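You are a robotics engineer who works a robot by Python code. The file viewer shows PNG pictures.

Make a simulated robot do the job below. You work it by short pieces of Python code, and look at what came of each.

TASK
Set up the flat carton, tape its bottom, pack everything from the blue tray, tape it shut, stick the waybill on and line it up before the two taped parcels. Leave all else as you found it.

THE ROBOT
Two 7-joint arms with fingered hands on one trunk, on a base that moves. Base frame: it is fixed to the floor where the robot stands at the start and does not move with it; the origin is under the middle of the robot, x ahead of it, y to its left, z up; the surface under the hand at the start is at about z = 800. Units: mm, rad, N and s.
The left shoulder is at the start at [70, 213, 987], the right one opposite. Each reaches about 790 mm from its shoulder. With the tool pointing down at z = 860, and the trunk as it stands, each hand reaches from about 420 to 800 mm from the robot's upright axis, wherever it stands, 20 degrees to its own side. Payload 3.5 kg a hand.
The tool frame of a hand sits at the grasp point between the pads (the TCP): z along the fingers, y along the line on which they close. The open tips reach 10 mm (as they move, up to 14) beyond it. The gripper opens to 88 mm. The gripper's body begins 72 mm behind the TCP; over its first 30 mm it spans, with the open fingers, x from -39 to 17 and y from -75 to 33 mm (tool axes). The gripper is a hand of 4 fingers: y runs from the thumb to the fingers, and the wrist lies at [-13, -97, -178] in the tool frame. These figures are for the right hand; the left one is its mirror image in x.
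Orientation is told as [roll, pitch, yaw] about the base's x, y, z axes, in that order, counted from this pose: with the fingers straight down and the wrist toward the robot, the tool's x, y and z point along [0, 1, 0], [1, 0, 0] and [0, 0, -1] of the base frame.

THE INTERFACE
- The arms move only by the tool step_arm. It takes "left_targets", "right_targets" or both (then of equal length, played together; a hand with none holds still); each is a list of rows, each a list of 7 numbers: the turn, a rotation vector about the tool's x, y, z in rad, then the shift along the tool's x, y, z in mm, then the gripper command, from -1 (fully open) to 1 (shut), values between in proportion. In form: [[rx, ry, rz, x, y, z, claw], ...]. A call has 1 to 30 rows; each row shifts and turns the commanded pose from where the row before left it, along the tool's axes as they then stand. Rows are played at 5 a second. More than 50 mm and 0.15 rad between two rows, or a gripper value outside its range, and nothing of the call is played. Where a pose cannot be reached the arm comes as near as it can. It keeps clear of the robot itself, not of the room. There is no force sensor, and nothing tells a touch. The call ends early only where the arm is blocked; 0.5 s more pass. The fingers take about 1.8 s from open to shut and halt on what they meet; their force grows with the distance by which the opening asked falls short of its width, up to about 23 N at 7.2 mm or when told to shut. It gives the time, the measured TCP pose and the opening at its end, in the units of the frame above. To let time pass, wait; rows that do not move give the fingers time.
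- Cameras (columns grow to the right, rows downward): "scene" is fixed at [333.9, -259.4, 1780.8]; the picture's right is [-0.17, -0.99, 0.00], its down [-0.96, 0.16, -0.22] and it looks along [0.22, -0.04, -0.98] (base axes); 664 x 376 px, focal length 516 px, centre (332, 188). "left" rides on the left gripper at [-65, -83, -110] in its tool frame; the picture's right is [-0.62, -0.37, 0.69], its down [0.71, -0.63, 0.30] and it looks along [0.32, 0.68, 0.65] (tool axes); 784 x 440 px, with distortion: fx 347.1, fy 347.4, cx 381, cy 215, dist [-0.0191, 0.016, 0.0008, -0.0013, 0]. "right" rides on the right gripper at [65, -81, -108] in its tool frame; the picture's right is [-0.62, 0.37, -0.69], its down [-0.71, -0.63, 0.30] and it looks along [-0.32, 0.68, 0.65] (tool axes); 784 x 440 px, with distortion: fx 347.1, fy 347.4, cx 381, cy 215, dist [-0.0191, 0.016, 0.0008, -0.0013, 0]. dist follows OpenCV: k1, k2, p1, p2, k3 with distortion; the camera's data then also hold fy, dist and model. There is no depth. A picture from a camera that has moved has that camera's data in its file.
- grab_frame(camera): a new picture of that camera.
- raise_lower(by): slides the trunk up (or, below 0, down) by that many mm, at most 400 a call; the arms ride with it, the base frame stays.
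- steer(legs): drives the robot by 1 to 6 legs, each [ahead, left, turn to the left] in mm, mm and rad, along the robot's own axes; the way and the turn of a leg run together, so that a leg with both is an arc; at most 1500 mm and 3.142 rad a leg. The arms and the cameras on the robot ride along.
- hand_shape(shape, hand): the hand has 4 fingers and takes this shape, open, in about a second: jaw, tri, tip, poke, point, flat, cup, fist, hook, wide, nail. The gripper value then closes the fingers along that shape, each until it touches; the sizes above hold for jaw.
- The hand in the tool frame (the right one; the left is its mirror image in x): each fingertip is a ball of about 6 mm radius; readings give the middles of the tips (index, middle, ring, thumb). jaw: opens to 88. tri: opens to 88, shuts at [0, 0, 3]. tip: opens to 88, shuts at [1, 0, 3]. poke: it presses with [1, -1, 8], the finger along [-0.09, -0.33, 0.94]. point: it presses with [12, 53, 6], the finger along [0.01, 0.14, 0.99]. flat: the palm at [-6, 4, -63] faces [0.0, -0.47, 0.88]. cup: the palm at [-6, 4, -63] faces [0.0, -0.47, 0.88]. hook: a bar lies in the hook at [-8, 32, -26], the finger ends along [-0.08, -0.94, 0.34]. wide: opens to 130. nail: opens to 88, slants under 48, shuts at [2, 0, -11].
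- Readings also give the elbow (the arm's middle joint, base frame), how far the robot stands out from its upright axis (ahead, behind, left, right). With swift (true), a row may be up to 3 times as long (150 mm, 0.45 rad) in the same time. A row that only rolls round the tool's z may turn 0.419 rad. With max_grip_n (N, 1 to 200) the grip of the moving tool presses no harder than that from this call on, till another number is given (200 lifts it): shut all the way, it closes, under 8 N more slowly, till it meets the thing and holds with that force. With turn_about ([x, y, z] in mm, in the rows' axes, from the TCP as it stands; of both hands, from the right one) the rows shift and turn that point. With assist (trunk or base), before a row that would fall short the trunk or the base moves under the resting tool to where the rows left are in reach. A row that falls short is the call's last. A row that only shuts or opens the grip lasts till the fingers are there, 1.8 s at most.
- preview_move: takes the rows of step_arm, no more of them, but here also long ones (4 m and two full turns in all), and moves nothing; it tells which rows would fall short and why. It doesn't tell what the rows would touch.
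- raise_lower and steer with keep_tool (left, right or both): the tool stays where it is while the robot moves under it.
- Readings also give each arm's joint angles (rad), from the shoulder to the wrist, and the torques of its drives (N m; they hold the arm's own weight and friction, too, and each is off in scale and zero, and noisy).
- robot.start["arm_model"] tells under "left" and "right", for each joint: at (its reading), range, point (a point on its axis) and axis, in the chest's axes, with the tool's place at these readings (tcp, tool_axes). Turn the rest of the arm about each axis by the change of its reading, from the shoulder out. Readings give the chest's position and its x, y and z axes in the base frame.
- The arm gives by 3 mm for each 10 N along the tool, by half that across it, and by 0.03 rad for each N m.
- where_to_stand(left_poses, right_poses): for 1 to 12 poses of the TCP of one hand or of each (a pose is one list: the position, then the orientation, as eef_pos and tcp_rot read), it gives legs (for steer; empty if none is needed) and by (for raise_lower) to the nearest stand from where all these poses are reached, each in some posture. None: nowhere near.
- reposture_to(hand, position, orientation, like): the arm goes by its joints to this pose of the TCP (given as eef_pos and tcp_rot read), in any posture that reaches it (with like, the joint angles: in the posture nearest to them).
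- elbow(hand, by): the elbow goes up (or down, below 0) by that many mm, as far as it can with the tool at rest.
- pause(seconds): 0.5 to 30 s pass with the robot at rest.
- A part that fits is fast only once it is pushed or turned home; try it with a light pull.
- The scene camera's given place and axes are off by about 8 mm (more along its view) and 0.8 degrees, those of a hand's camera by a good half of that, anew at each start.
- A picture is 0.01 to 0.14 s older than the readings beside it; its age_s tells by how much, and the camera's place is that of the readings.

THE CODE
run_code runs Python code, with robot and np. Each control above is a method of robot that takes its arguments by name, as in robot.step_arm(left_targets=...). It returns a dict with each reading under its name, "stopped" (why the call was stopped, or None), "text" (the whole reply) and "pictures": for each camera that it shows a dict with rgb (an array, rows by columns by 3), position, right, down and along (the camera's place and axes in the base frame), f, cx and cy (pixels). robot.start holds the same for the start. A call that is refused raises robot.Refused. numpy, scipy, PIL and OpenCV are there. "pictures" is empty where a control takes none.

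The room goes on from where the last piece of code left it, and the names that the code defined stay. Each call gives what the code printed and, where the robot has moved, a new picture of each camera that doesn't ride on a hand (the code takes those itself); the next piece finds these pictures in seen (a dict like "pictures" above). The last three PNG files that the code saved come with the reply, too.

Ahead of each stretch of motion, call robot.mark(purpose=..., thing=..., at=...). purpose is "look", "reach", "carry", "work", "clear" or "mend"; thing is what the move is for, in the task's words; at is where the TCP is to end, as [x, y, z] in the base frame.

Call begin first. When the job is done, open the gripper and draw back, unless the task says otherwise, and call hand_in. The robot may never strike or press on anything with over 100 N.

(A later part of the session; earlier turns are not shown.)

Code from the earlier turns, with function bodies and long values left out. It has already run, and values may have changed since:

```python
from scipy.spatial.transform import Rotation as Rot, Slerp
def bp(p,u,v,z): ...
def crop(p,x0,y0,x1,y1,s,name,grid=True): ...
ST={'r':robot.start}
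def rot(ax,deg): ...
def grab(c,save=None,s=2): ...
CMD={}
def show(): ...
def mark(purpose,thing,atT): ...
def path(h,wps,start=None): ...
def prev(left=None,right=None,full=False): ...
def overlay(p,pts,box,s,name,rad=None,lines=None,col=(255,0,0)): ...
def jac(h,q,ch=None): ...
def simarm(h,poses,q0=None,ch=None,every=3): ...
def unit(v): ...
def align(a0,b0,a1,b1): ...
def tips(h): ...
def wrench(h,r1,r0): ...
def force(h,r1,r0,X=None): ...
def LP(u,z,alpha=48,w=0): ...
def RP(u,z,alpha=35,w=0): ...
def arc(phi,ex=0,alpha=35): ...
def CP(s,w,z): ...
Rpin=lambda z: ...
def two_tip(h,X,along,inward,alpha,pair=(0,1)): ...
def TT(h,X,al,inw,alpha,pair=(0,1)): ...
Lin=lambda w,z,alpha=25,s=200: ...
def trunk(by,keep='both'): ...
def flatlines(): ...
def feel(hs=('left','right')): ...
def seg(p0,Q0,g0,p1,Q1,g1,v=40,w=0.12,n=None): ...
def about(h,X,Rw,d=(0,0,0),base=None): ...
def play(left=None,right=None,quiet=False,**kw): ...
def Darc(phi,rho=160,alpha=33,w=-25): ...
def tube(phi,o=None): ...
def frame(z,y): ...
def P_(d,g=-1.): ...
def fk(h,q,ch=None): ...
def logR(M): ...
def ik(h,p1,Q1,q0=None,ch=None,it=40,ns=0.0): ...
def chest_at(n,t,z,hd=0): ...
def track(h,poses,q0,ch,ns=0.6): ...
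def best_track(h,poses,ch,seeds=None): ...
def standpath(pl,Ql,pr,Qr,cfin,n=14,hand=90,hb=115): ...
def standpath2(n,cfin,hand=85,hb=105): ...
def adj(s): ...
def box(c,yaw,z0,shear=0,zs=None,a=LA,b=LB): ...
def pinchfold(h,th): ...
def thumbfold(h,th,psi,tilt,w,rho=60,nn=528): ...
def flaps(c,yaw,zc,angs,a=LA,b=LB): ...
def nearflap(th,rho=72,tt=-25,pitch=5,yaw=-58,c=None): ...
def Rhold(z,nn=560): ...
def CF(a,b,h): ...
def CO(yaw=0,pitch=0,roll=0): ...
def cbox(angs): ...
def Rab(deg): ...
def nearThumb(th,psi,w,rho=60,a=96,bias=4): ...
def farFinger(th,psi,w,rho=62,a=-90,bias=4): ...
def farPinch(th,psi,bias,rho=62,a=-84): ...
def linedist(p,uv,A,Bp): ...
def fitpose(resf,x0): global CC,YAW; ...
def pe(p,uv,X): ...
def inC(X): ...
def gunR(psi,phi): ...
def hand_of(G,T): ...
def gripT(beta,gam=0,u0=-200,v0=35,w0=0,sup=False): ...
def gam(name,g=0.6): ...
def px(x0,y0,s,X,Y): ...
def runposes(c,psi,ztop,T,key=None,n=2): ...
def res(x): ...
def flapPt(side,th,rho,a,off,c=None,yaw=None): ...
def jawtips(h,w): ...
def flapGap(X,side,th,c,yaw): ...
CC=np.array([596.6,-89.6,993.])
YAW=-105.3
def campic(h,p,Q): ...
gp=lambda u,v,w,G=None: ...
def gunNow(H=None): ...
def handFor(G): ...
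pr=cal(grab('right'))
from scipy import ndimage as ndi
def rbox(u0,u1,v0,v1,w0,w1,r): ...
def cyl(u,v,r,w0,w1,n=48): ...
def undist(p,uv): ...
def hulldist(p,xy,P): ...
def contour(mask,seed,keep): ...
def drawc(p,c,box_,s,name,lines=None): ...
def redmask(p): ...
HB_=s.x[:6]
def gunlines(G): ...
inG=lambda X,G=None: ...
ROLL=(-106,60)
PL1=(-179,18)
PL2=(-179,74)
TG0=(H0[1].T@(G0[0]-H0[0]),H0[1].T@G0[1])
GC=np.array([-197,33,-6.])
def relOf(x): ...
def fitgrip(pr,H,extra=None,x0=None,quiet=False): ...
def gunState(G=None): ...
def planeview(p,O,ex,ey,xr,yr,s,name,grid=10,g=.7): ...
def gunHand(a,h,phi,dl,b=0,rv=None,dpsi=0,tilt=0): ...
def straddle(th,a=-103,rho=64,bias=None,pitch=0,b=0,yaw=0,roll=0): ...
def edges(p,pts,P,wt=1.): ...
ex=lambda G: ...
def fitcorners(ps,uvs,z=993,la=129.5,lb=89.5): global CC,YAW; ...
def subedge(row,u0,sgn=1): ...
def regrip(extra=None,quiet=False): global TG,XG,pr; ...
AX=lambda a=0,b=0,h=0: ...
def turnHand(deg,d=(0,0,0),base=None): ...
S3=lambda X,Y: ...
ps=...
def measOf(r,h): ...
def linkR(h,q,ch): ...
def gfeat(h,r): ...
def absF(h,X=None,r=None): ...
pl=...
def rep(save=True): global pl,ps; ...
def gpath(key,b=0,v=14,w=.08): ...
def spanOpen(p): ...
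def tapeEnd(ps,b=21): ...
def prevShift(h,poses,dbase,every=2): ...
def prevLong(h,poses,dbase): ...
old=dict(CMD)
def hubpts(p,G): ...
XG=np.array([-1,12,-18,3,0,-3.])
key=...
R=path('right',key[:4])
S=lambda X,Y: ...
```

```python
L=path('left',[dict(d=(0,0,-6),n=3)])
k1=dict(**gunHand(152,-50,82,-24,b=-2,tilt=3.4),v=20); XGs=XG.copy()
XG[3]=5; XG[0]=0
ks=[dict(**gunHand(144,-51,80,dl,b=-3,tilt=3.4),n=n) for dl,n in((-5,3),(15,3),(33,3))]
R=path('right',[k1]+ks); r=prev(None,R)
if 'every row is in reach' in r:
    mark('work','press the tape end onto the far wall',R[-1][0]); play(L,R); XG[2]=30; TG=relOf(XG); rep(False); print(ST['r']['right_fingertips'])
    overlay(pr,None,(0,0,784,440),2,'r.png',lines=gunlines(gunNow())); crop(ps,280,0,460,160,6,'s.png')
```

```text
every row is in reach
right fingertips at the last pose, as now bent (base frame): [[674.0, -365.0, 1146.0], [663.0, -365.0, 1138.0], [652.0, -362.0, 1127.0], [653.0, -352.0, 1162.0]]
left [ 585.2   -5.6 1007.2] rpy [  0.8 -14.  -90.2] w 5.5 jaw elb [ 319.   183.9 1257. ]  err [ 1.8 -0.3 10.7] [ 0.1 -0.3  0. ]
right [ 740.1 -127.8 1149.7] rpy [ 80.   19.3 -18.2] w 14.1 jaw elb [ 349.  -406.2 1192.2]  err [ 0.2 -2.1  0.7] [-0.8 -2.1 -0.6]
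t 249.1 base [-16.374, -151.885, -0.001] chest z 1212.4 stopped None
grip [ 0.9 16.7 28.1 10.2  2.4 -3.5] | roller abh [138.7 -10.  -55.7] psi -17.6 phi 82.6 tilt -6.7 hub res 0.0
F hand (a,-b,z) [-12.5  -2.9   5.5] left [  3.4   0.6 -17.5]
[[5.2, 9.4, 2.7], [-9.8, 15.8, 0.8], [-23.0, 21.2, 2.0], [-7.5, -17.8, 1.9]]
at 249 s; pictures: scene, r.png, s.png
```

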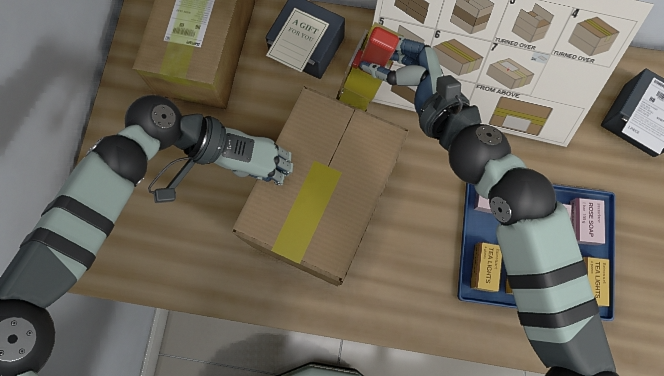

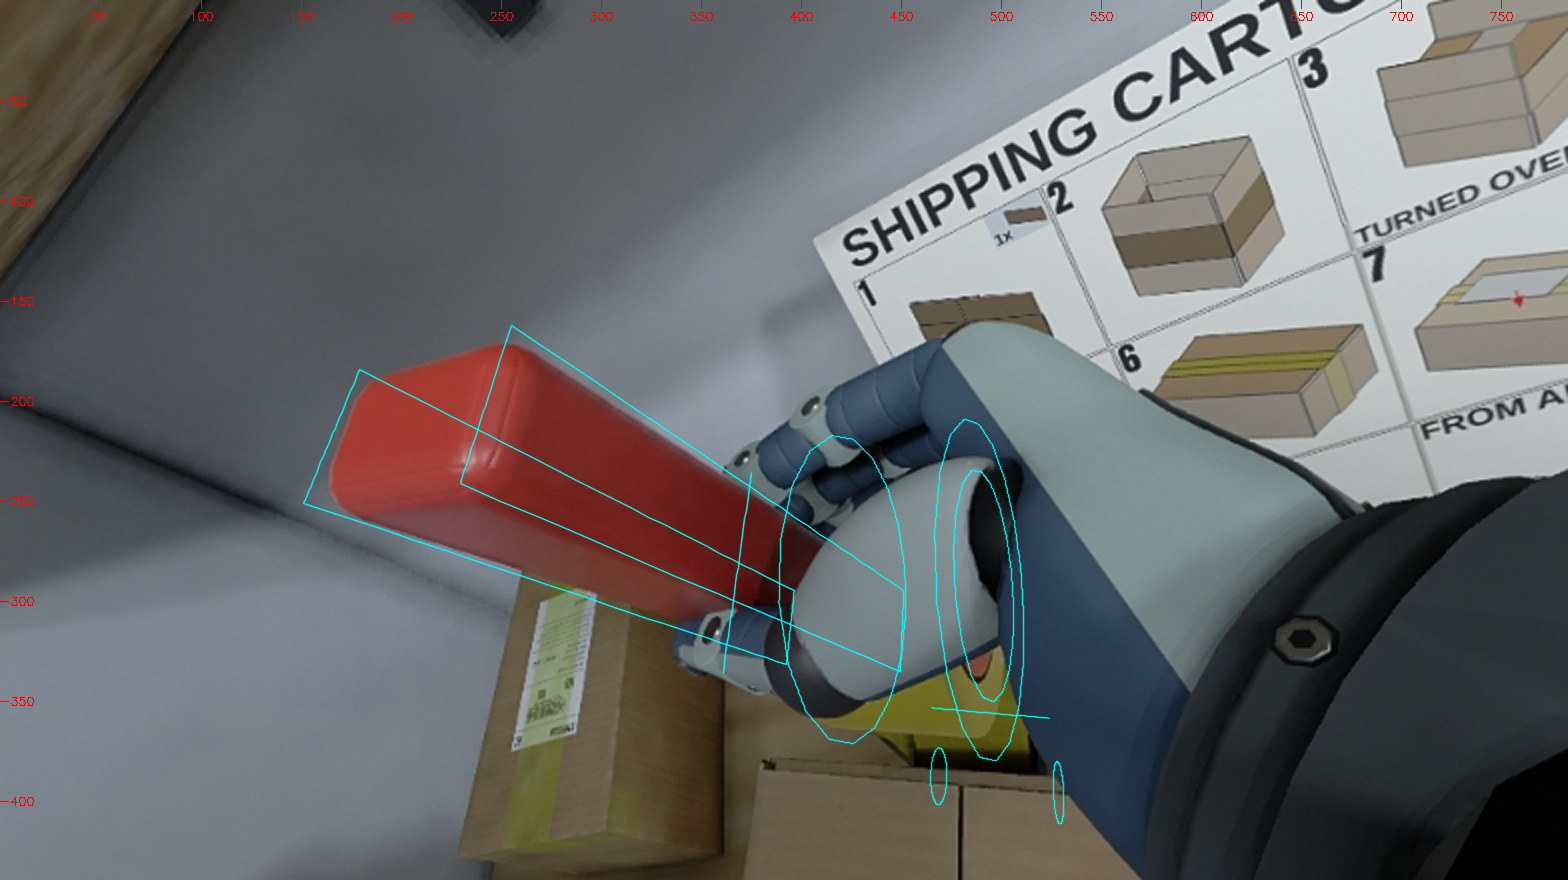

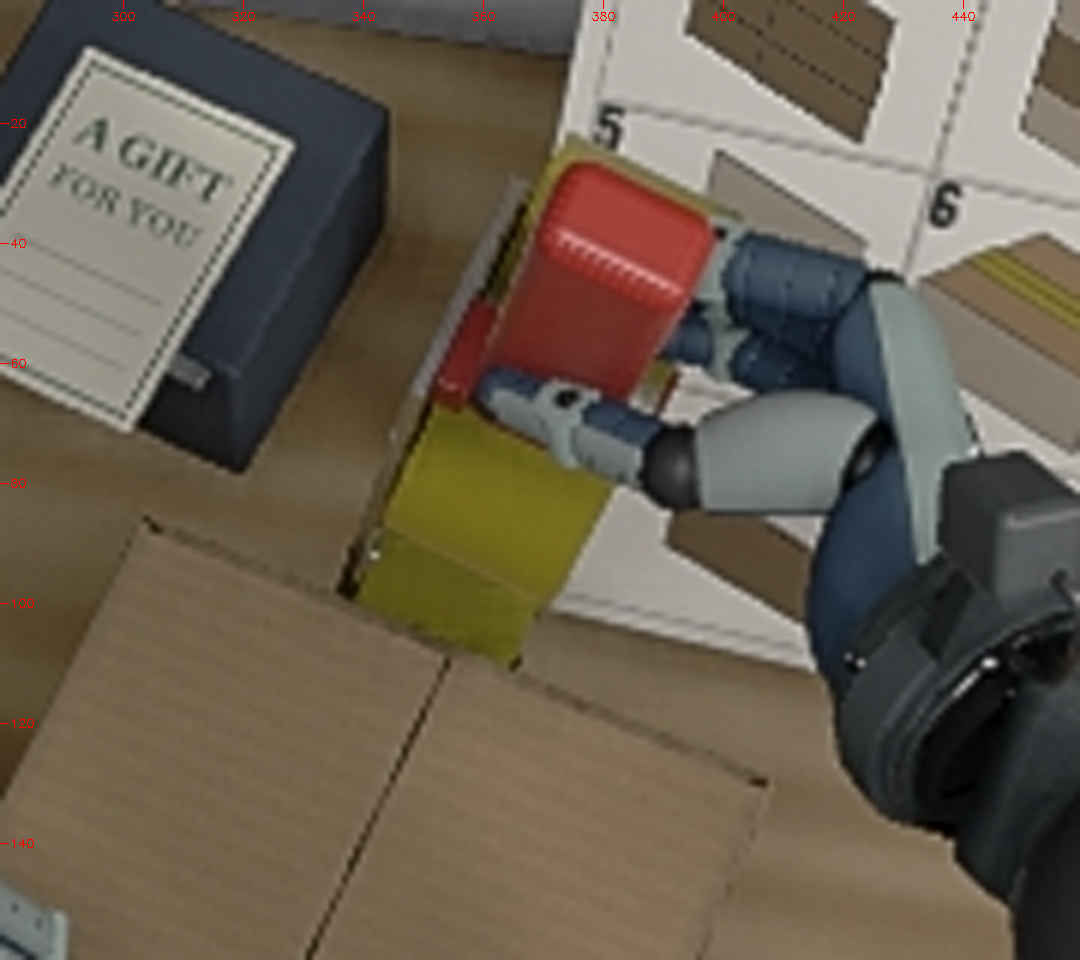

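```python
print('F at roller',absF('right',gunNow()[0])@rot('z',YAW+90))
w=turnHand(0,(0,2,46)); R1=path('right',[dict(**w,n=7)])
mark('work','lay tape up the far wall and onto the seam',w['p'])
play(None,R1,quiet=True); regrip(); print('F at roller',absF('right',gunNow()[0])@rot('z',YAW+90))
XG=np.array([0,12.5,0,4,1,-3.])
R=gpath([(144,-3,64,10),(140,7,59,4),(128,10.5,57,2),(100,9.5,56,2)],b=-3,v=13,w=.13)
r=prev(None,R)
if 'every row is in reach' in r:
    play(None,R); XG[2]=2; TG=relOf(XG); rep(False); crop(ps,250,40,430,200,6,'s.png'); crop(pl,0,0,784,440,2,'l.png'); crop(pr,0,0,784,440,2,'r.png')
```

```text
F at roller [-8.2  0.1  5.3]
grip [ 0.5 15.5 29.   9.   1.8 -1.4] | roller abh [141.2  -3.3  -9.4] psi -16.9 phi 82.3 tilt -5.7 hub res 0.0
F at roller [-6.9 -0.1  6.7]
every row is in reach
right fingertips at the last pose, as now bent (base frame): [[562.0, -273.0, 1198.0], [570.0, -283.0, 1192.0], [578.0, -294.0, 1184.0], [546.0, -266.0, 1174.0]]
left [ 584.3   -5.7 1006.7] rpy [  0.9 -14.1 -90.1] w 4.4 jaw elb [ 322.   181.2 1254.3]  err [ 0.8 -0.4 10.2] [ 0.  -0.4  0.1]
right [ 610.2  -77.4 1196. ] rpy [ 77.8 -34.  -15.1] w 14.3 jaw elb [ 326.  -473.6 1150.5]  err [-3.3 -1.2  4.9] [-0.  -0.6  0.2]
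t 254.1 base [-16.469, -151.918, -0.001] chest z 1211.8 stopped None
grip [ 2.6 15.6 -1.6  1.5  2.8 -4.9] | roller abh [ 89.  -16.6  13.5] psi -16.0 phi 58.7 tilt -4.4 hub res 0.3
F hand (a,-b,z) [-3.5 -4.1 -3. ] left [  2.8   0.  -17.4]
at 254 s; pictures: scene, s.png, l.png, r.png
```

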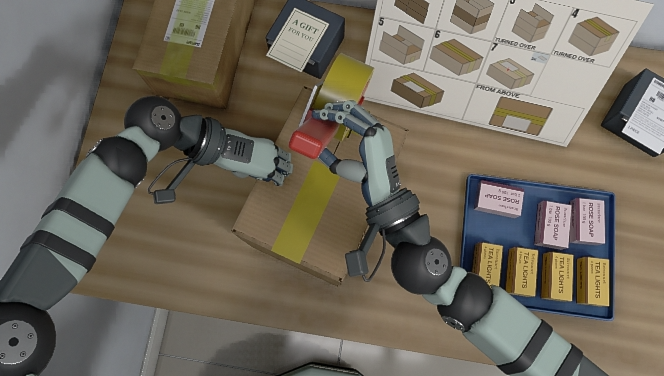

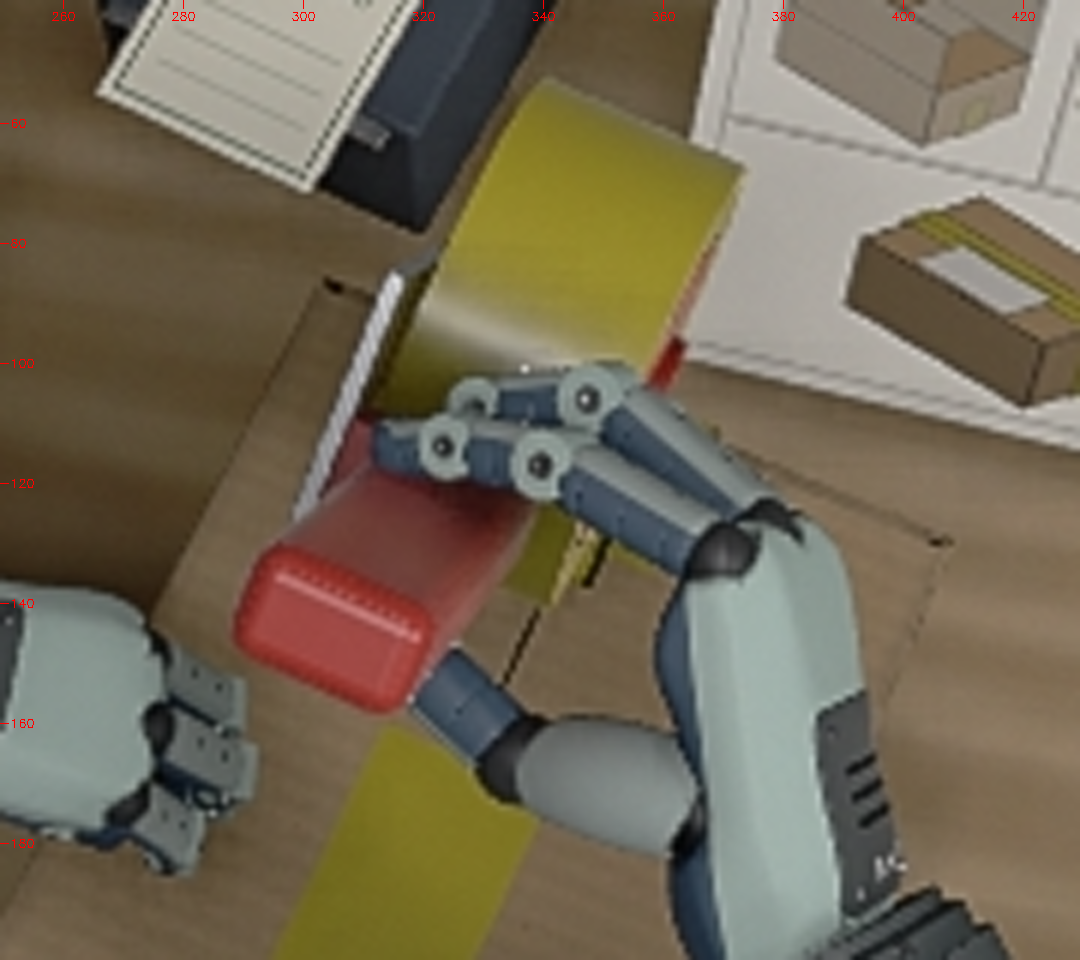

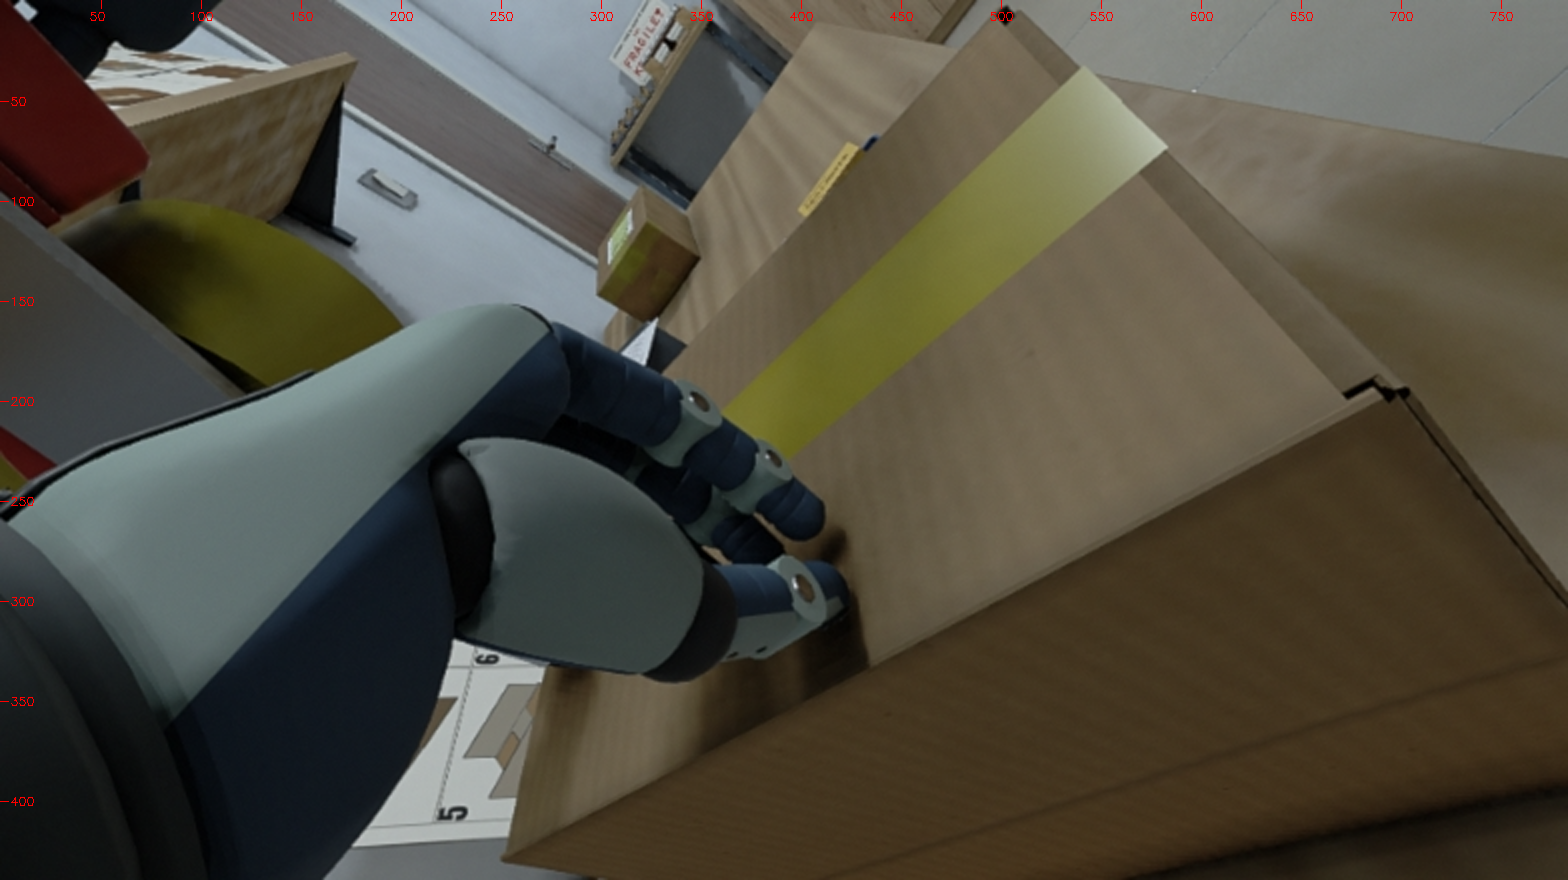

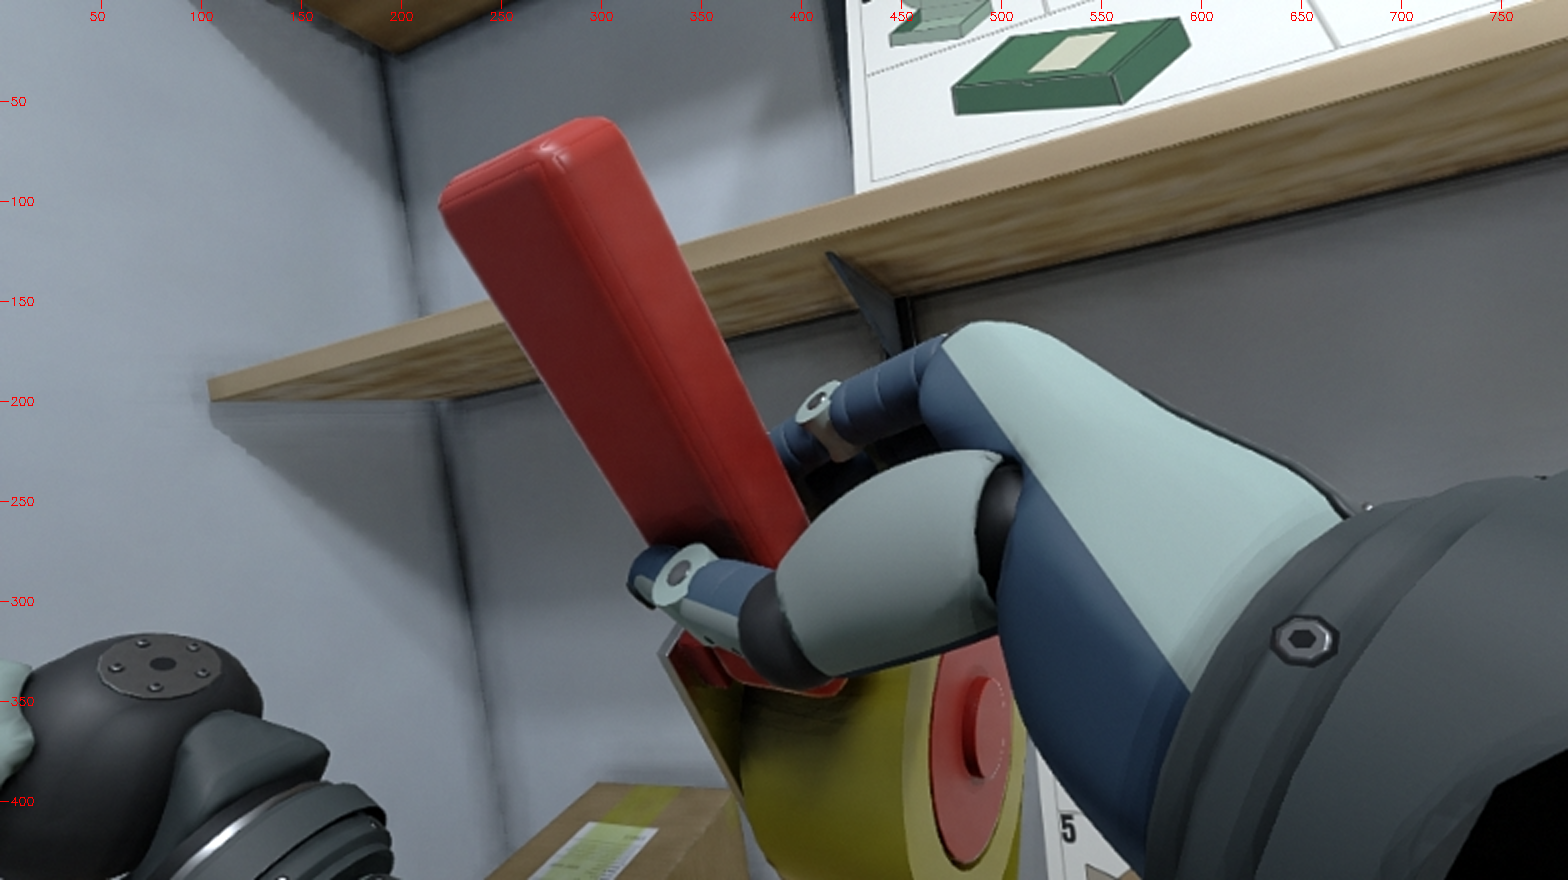

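```python
w1=turnHand(2,(-30,16,0)); w2=turnHand(2,(-85,18,0))
R=path('right',[dict(**w1,n=4),dict(**w2,n=6)]); mark('work','lay tape along the bottom seam',w2['p'])
play(None,R); rep(False); crop(ps,230,60,430,240,5,'s.png'); crop(pl,0,0,784,440,2,'l.png')
```

```text
left [ 584.9   -5.  1005.8] rpy [  1.  -14.1 -90.1] w 5.3 jaw elb [ 322.   181.2 1254.3]  err [1.4 0.4 9.3] [ 0.  -0.4  0.1]
right [ 525.9  -74.8 1192.9] rpy [ 77.6 -32.3 -15.4] w 14.2 jaw elb [ 313.  -494.4 1137.5]  err [-0.8 -3.7  1.8] [-0.2 -0.8 -0.2]
t 256.4 base [-16.469, -151.918, -0.001] chest z 1211.6 stopped None
grip [12.1 23.1  0.1  0.4  3.3 -6.7] | roller abh [ 11.6 -28.3  16.5] psi -20.4 phi 58.3 tilt -15.4 hub res 0.3
F hand (a,-b,z) [-2.6  1.5 -1.1] left [  2.   -1.  -16.3]
at 256 s; pictures: scene, s.png, l.png
```

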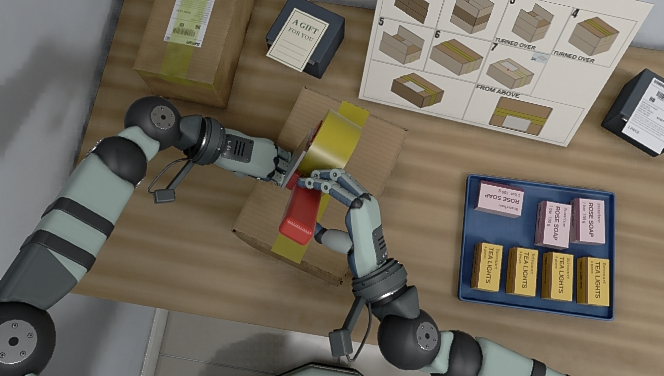

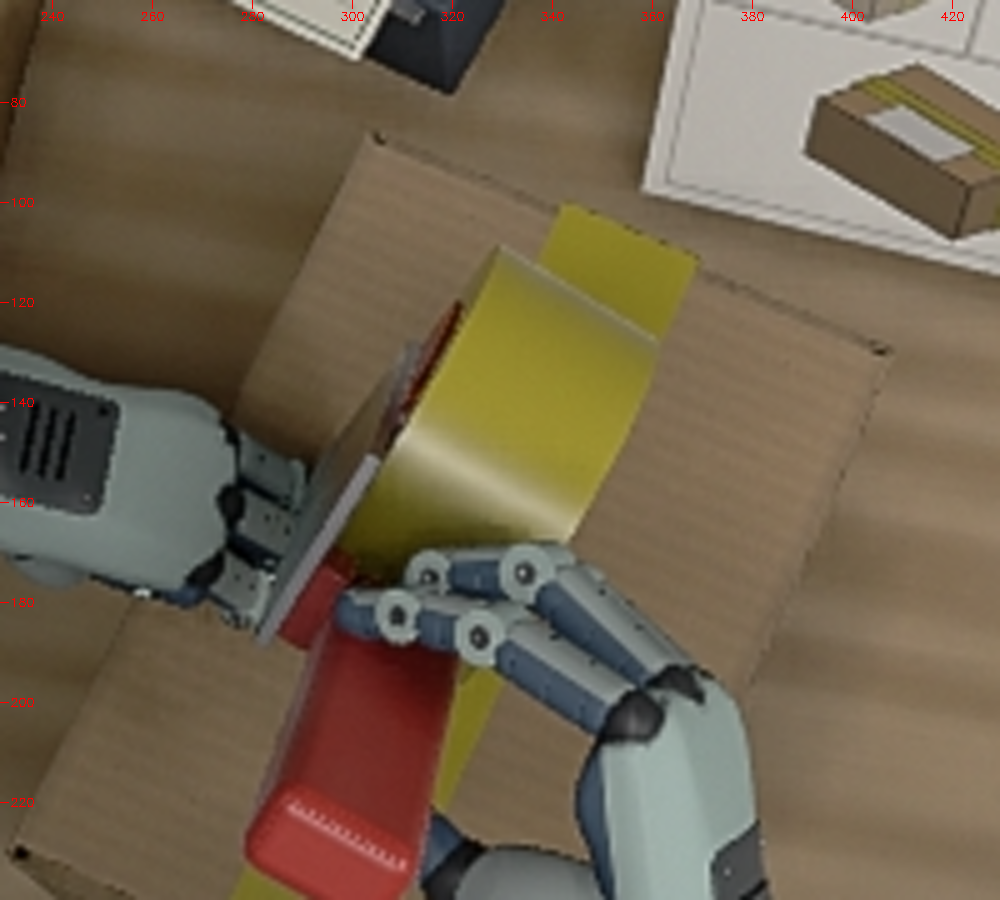

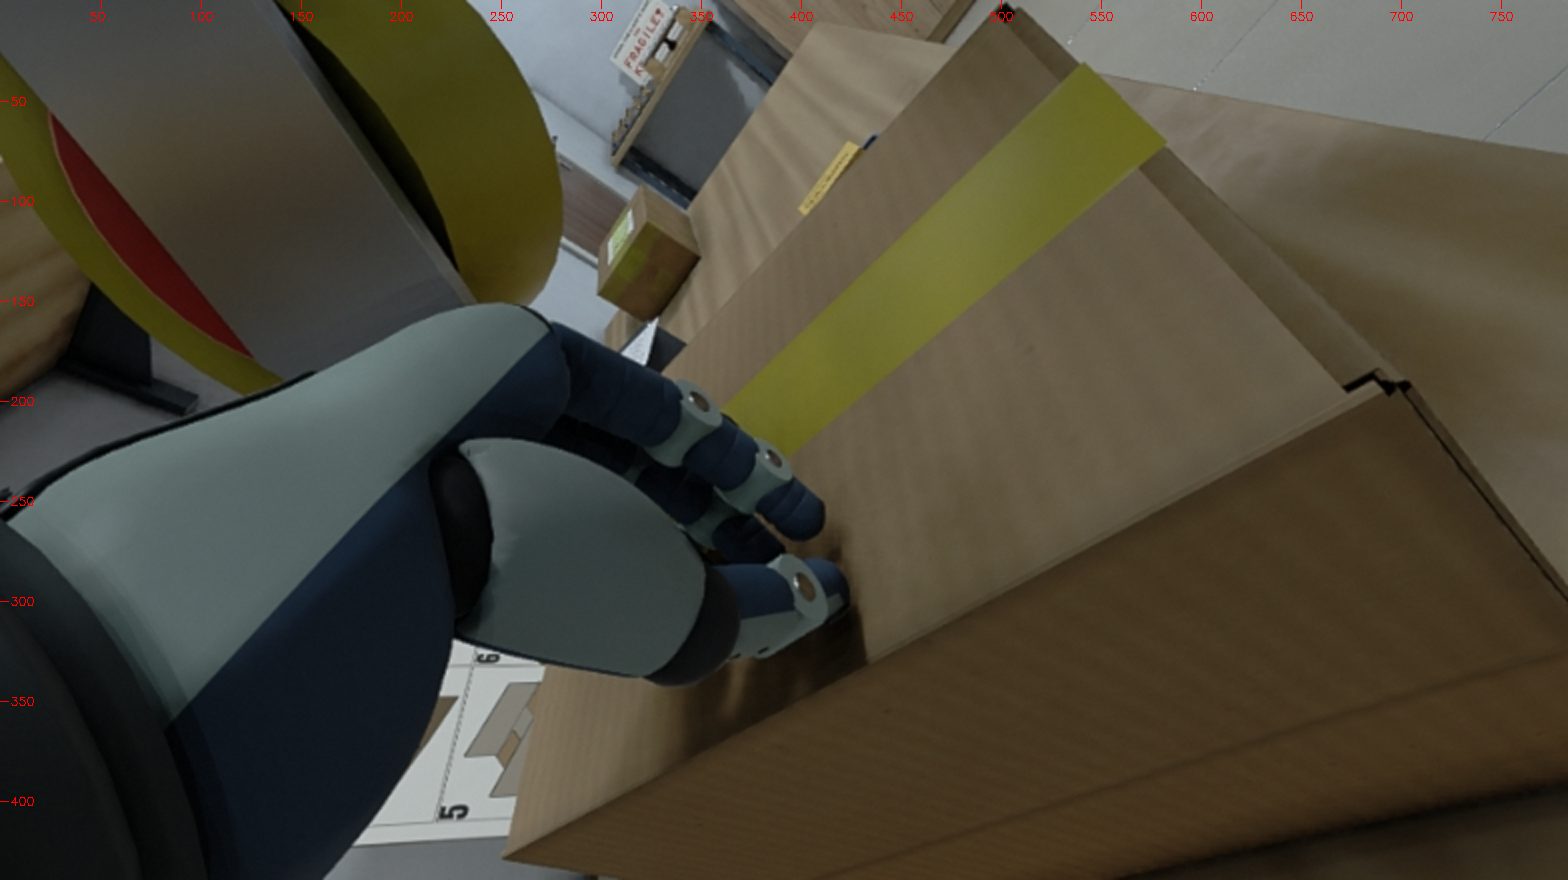

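```python
print(inC(CMD['right'][0]))
w=turnHand(-22,(0,-6,16)); mark('mend','straighten the tape gun over the seam',w['p'])
play(None,path('right',[dict(**w,n=4)])); XG[:3]=[4,16,-20]; TG=relOf(XG); rep(False); print(ST['r']['right_fingertips']); crop(ps,230,60,430,240,5,'s.png'); overlay(pr,None,(100,0,700,440),2,'r.png',lines=gunlines(gunNow()))
```

```text
[-71.6  10.3 198.1]
left [ 585.    -5.9 1005.8] rpy [  0.9 -14.1 -90.1] w 7.6 jaw elb [ 322.   181.2 1254.3]  err [ 1.5 -0.6  9.3] [ 0.  -0.4  0.1]
right [ 526.8  -66.7 1205.9] rpy [ 77.5 -53.  -15. ] w 10.4 jaw elb [ 314.5 -482.6 1128.3]  err [-1.5 -1.4 -1.2] [0.1 0.4 0.1]
t 257.7 base [-16.469, -151.918, -0.001] chest z 1213.3 stopped None
grip [  0.7  16.9 -51.7 -10.4  -1.3  -1.3] | roller abh [-110.7  -17.8   18.6] psi -18.6 phi 89.8 tilt -7.4 hub res 0.5
F hand (a,-b,z) [ 1.  -0.2  5.9] left [  0.6   0.8 -16.1]
[[2.5, 12.1, 3.6], [-9.4, 0.8, -4.4], [-22.9, 5.5, -0.8], [24.6, -7.2, -2.3]]
at 258 s; pictures: scene, s.png, r.png
```

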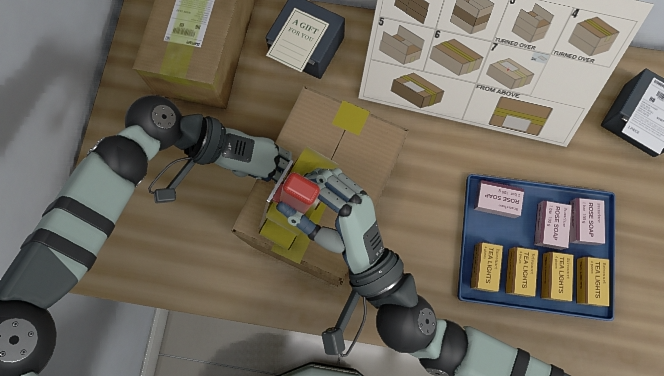

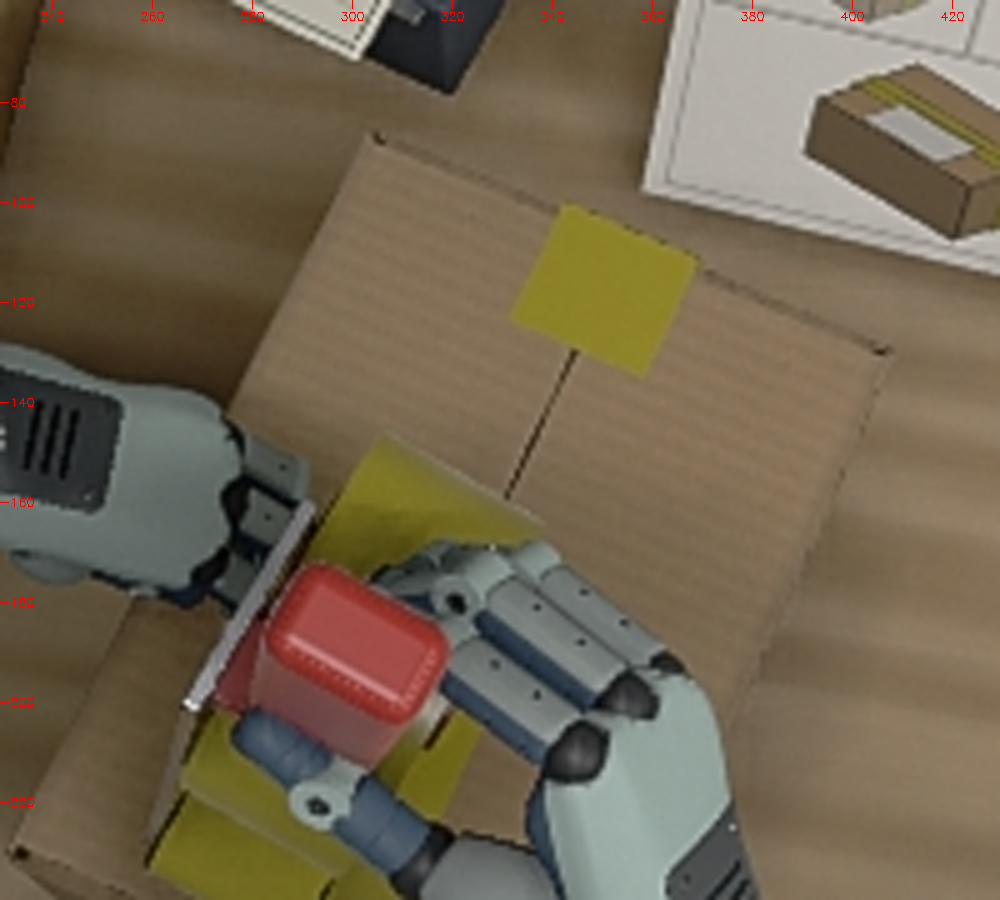

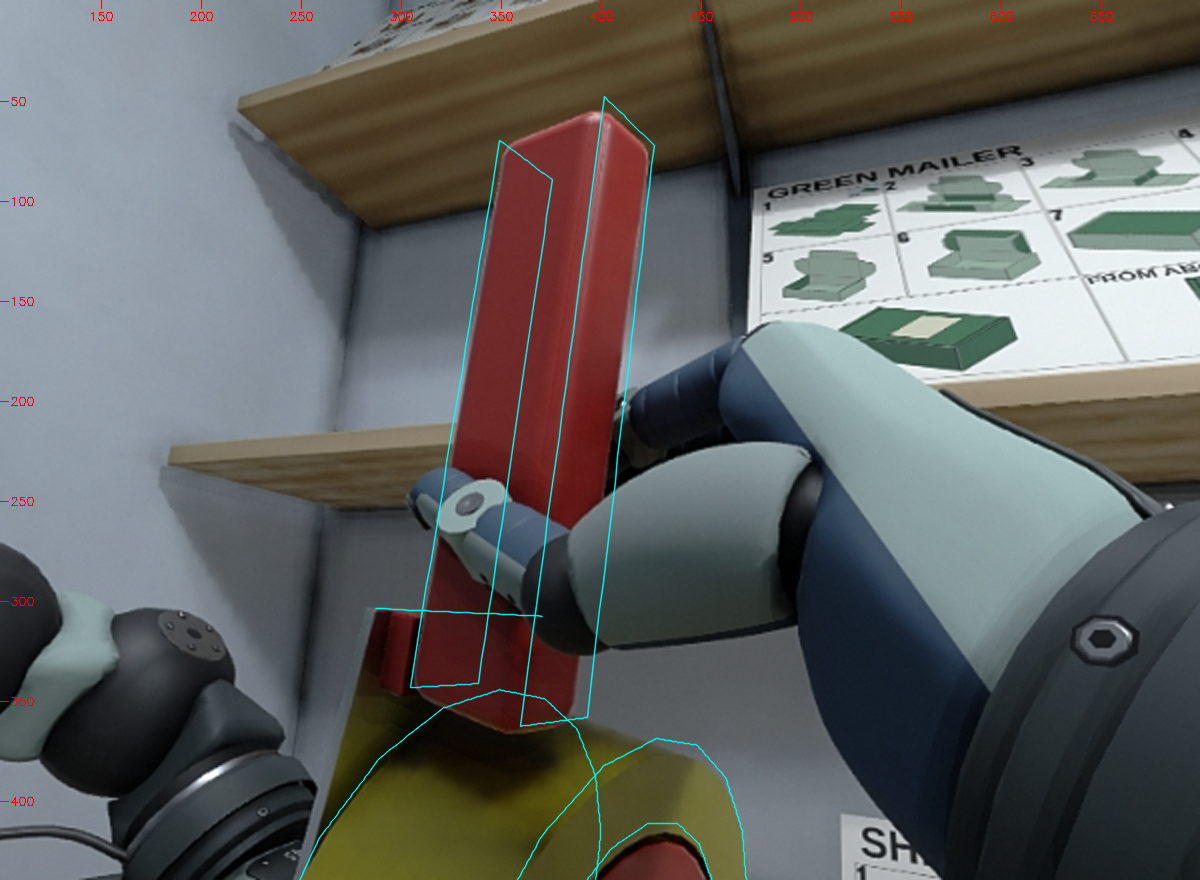

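```python
print(CC,YAW,XG)
ps=grab('scene','s.png'); pl=grab('left','l.png'); pr=grab('right','r.png')
```

```text
[598.5 -80.1 993. ] -105.33109481648059 [  0.7  16.9 -51.7 -10.4  -1.3  -1.3]
at 258 s; pictures: s.png, l.png, r.png
```

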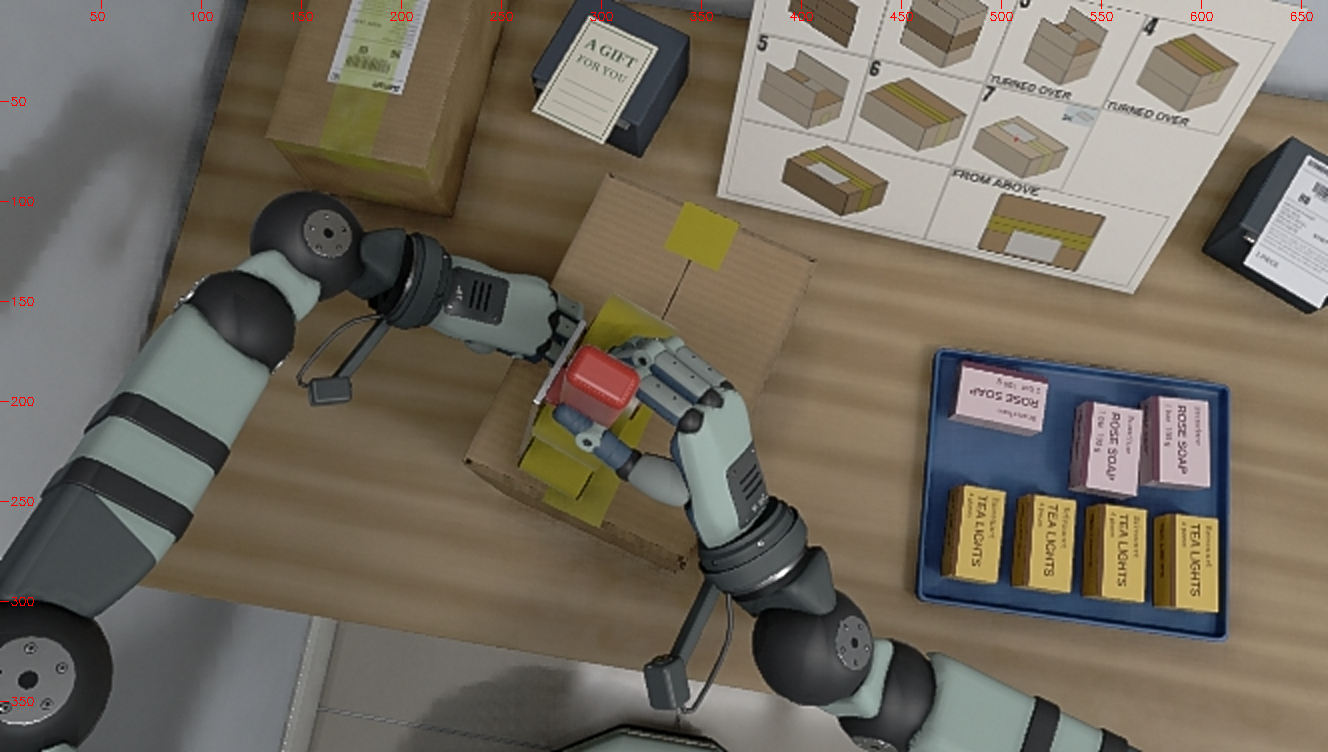

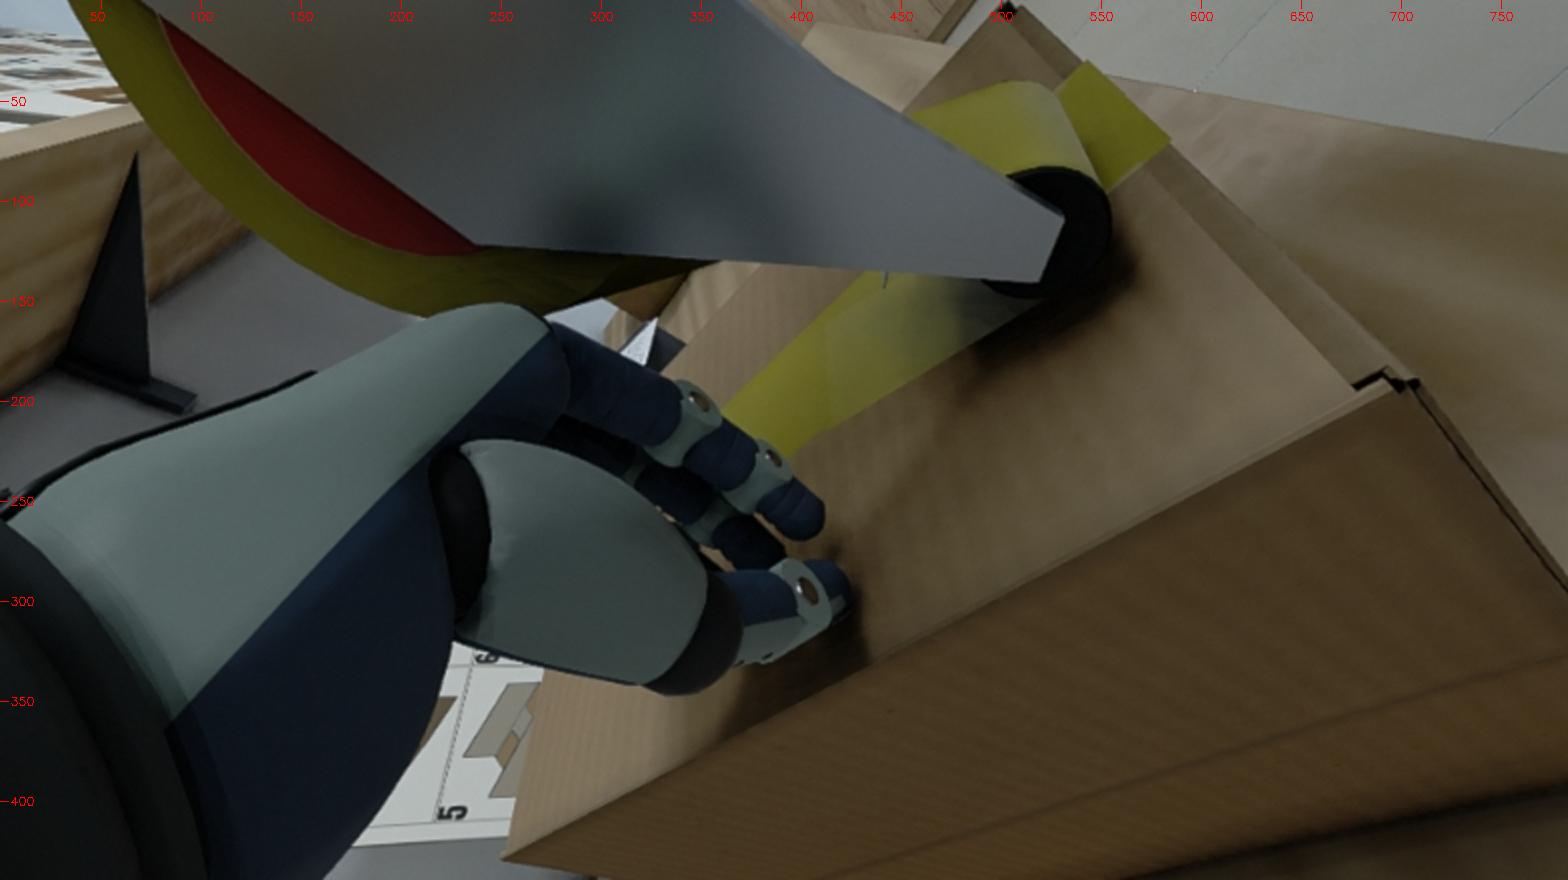

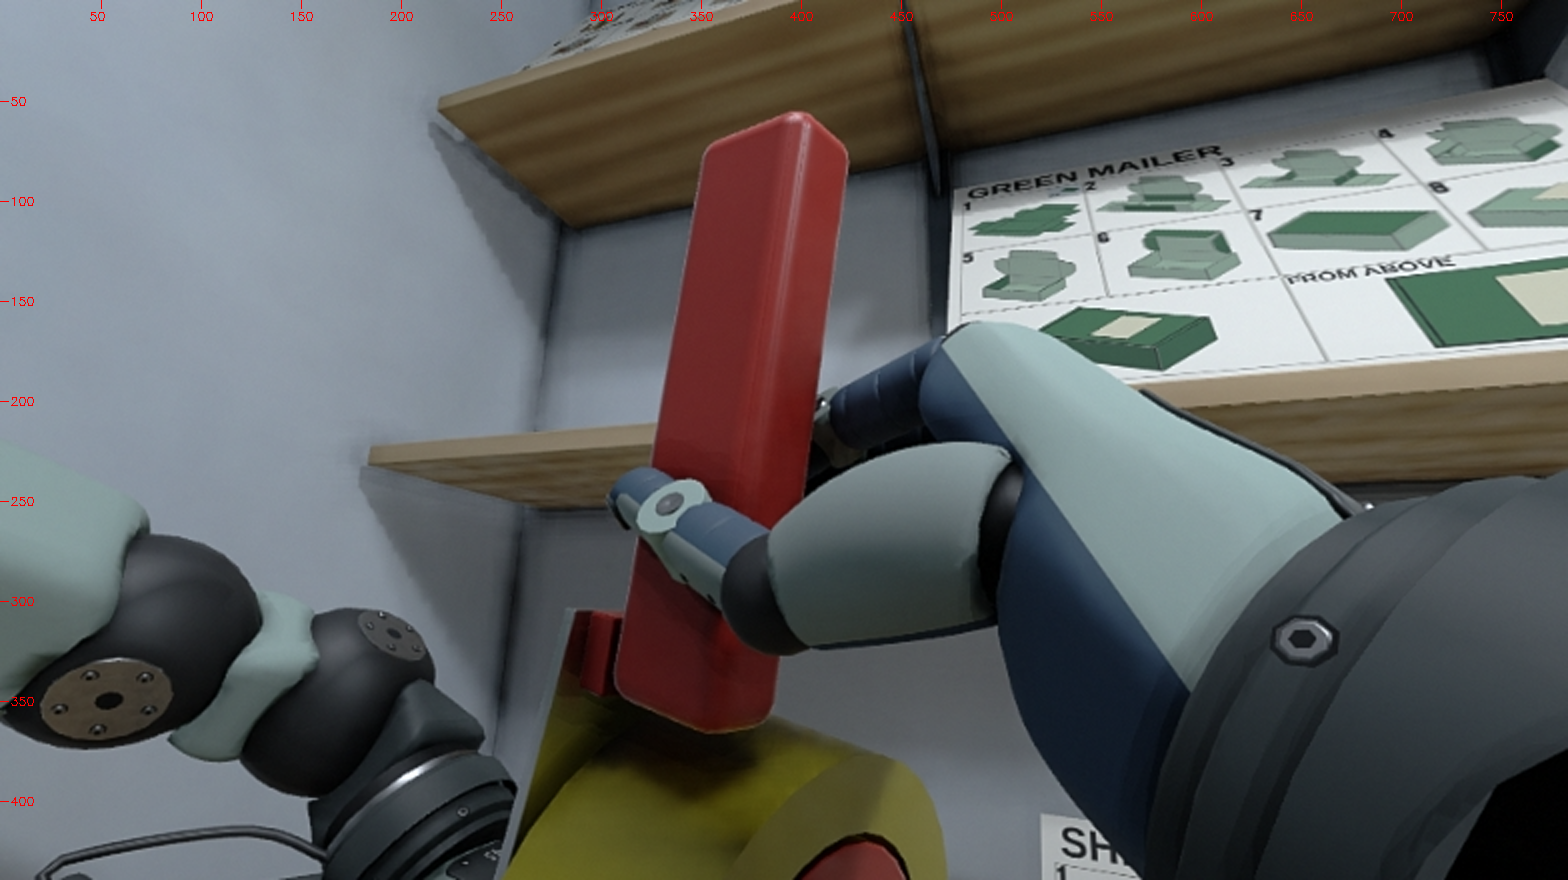

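```python
show(); rep(False); print(TG0, GC)
print(ST['r']['right_fingertips'])
print(ST['r']['text'][:3000])
```

```text
left [ 585.    -5.9 1005.8] rpy [  0.9 -14.1 -90.1] w 7.6 jaw elb [ 322.   181.2 1254.3]  err [ 1.5 -0.6  9.3] [ 0.  -0.4  0.1]
right [ 526.8  -66.7 1205.9] rpy [ 77.5 -53.  -15. ] w 10.4 jaw elb [ 314.5 -482.6 1128.3]  err [-1.5 -1.4 -1.2] [0.1 0.4 0.1]
t 257.7 base [-16.469, -151.918, -0.001] chest z 1213.3 stopped None
grip [  0.5  17.1 -51.5 -10.3  -1.4  -1.3] | roller abh [-110.4  -18.1   18.5] psi -18.4 phi 89.7 tilt -7.5 hub res 0.5
F hand (a,-b,z) [ 1.  -0.2  5.9] left [  0.6   0.8 -16.1]
(array([-199.4,  -39.4,   -6.6]), array([[-1., -0.,  0.],
       [-0.,  1., -0.],
       [-0., -0., -1.]])) [-197.   33.   -6.]
[[2.5, 12.1, 3.6], [-9.4, 0.8, -4.4], [-22.9, 5.5, -0.8], [24.6, -7.2, -2.3]]
time: 257.7
left_eef_pos: [551.0, -196.7, 1005.8]
left_tcp_rot: [0.016, -0.246, -1.906]
left_grip_width: 7.6
left_shape: jaw
left_fingertips: [[-5.2, 8.8, 3.8], [9.4, 9.2, 3.2], [23.1, 9.3, -0.2], [-0.7, -9.5, 1.7]]
left_joint angles: [1.812, 0.49, 0.726, 0.969, -0.131, -1.112, -1.651]
left_joint torques: [8.12, -0.87, -0.58, -0.89, 0.88, 0.53, -0.22]
left_elbow: [363.5, 66.1, 1254.3]
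right_eef_pos: [476.1, -235.2, 1205.9]
right_tcp_rot: [1.352, -0.925, -0.595]
right_grip_width: 10.4
right_shape: jaw
right_fingertips: [[2.5, 12.1, 3.6], [-9.4, 0.8, -4.4], [-22.9, 5.5, -0.8], [24.6, -7.2, -2.3]]
right_joint angles: [1.267, 0.504, 1.548, 1.89, -0.695, 0.424, -1.461]
right_joint torques: [18.66, 0.5, 9.9, 2.94, -2.4, -0.98, 0.12]
right_elbow: [139.6, -558.9, 1128.3]
right joints allow a turn about the tool's z of: [0.873, -3.316]
trunk travel left (down, up): [-776.0, 64.0]
robot x, y, heading: [-65.2, -138.2, -0.334]
stands out: [652.0, 265.0, 408.0, 387.0]
chest position: [-62.5, -143.0, 1213.3]
chest axes: [[0.945, -0.3272, -0.0018], [0.3272, 0.945, -0.0001], [0.0017, -0.0005, 1.0]]
at 258 s; pictures: none, as the robot has not moved
```

```python
print(PL1,PL2,HB_,ROLL)
W=[dict(**gunHand(-85,36,86,-38,b=10,tilt=-4),v=20,w=.09),dict(**gunHand(20,36,82,-22,b=10,tilt=-2),v=25,w=.08),dict(**gunHand(98,30,79,-13,b=3),v=22,w=.08)]
P=path('right',W); r=prev(right=P); print(len(P))
if 'every row is in reach' in r['text']:
    mark('carry','tape gun to the bare gap in the bottom seam',P[-1][0]); play(right=P); rep(); print(ST['r']['right_fingertips']); crop(pr,0,0,784,440,1.5,'r.png')
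```

```text
(-179, 18) (-179, 74) [-164.1 -294.2   23.    43.   -15.    17.5] (-106, 60)
every row is in reach
right fingertips at the last pose, as now bent (base frame): [[632.0, -328.0, 1224.0], [621.0, -334.0, 1211.0], [629.0, -341.0, 1200.0], [610.0, -313.0, 1236.0]]
11
left [ 585.1   -4.  1005.9] rpy [  0.8 -14.1 -90.1] w 6.8 jaw elb [ 323.   179.2 1257. ]  err [1.6 1.4 9.4] [ 0.  -0.3  0.1]
right [ 692.7 -105.7 1219.3] rpy [ 71.9 -25.2 -12.1] w 13.1 jaw elb [ 337.  -455.8 1191.4]  err [-0.3  0.5  1.2] [-0.1 -0.1  0.1]
t 260.5 base [-16.469, -151.918, -0.001] chest z 1215.6 stopped None
grip [ -0.5  21.8 -15.4   1.5  -0.4  -4. ] | roller abh [ 94.7 -11.3  20.6] psi -13.4 phi 81.4 tilt -4.2 hub res 0.4
F hand (a,-b,z) [-1.3 -2.2  6.1] left [  2.5  -0.5 -15.8]
[[5.8, 13.9, 4.9], [-7.3, 9.6, 0.1], [-23.7, 5.8, -0.1], [8.1, -15.4, 1.9]]
at 261 s; pictures: scene, l.png, r.png
```

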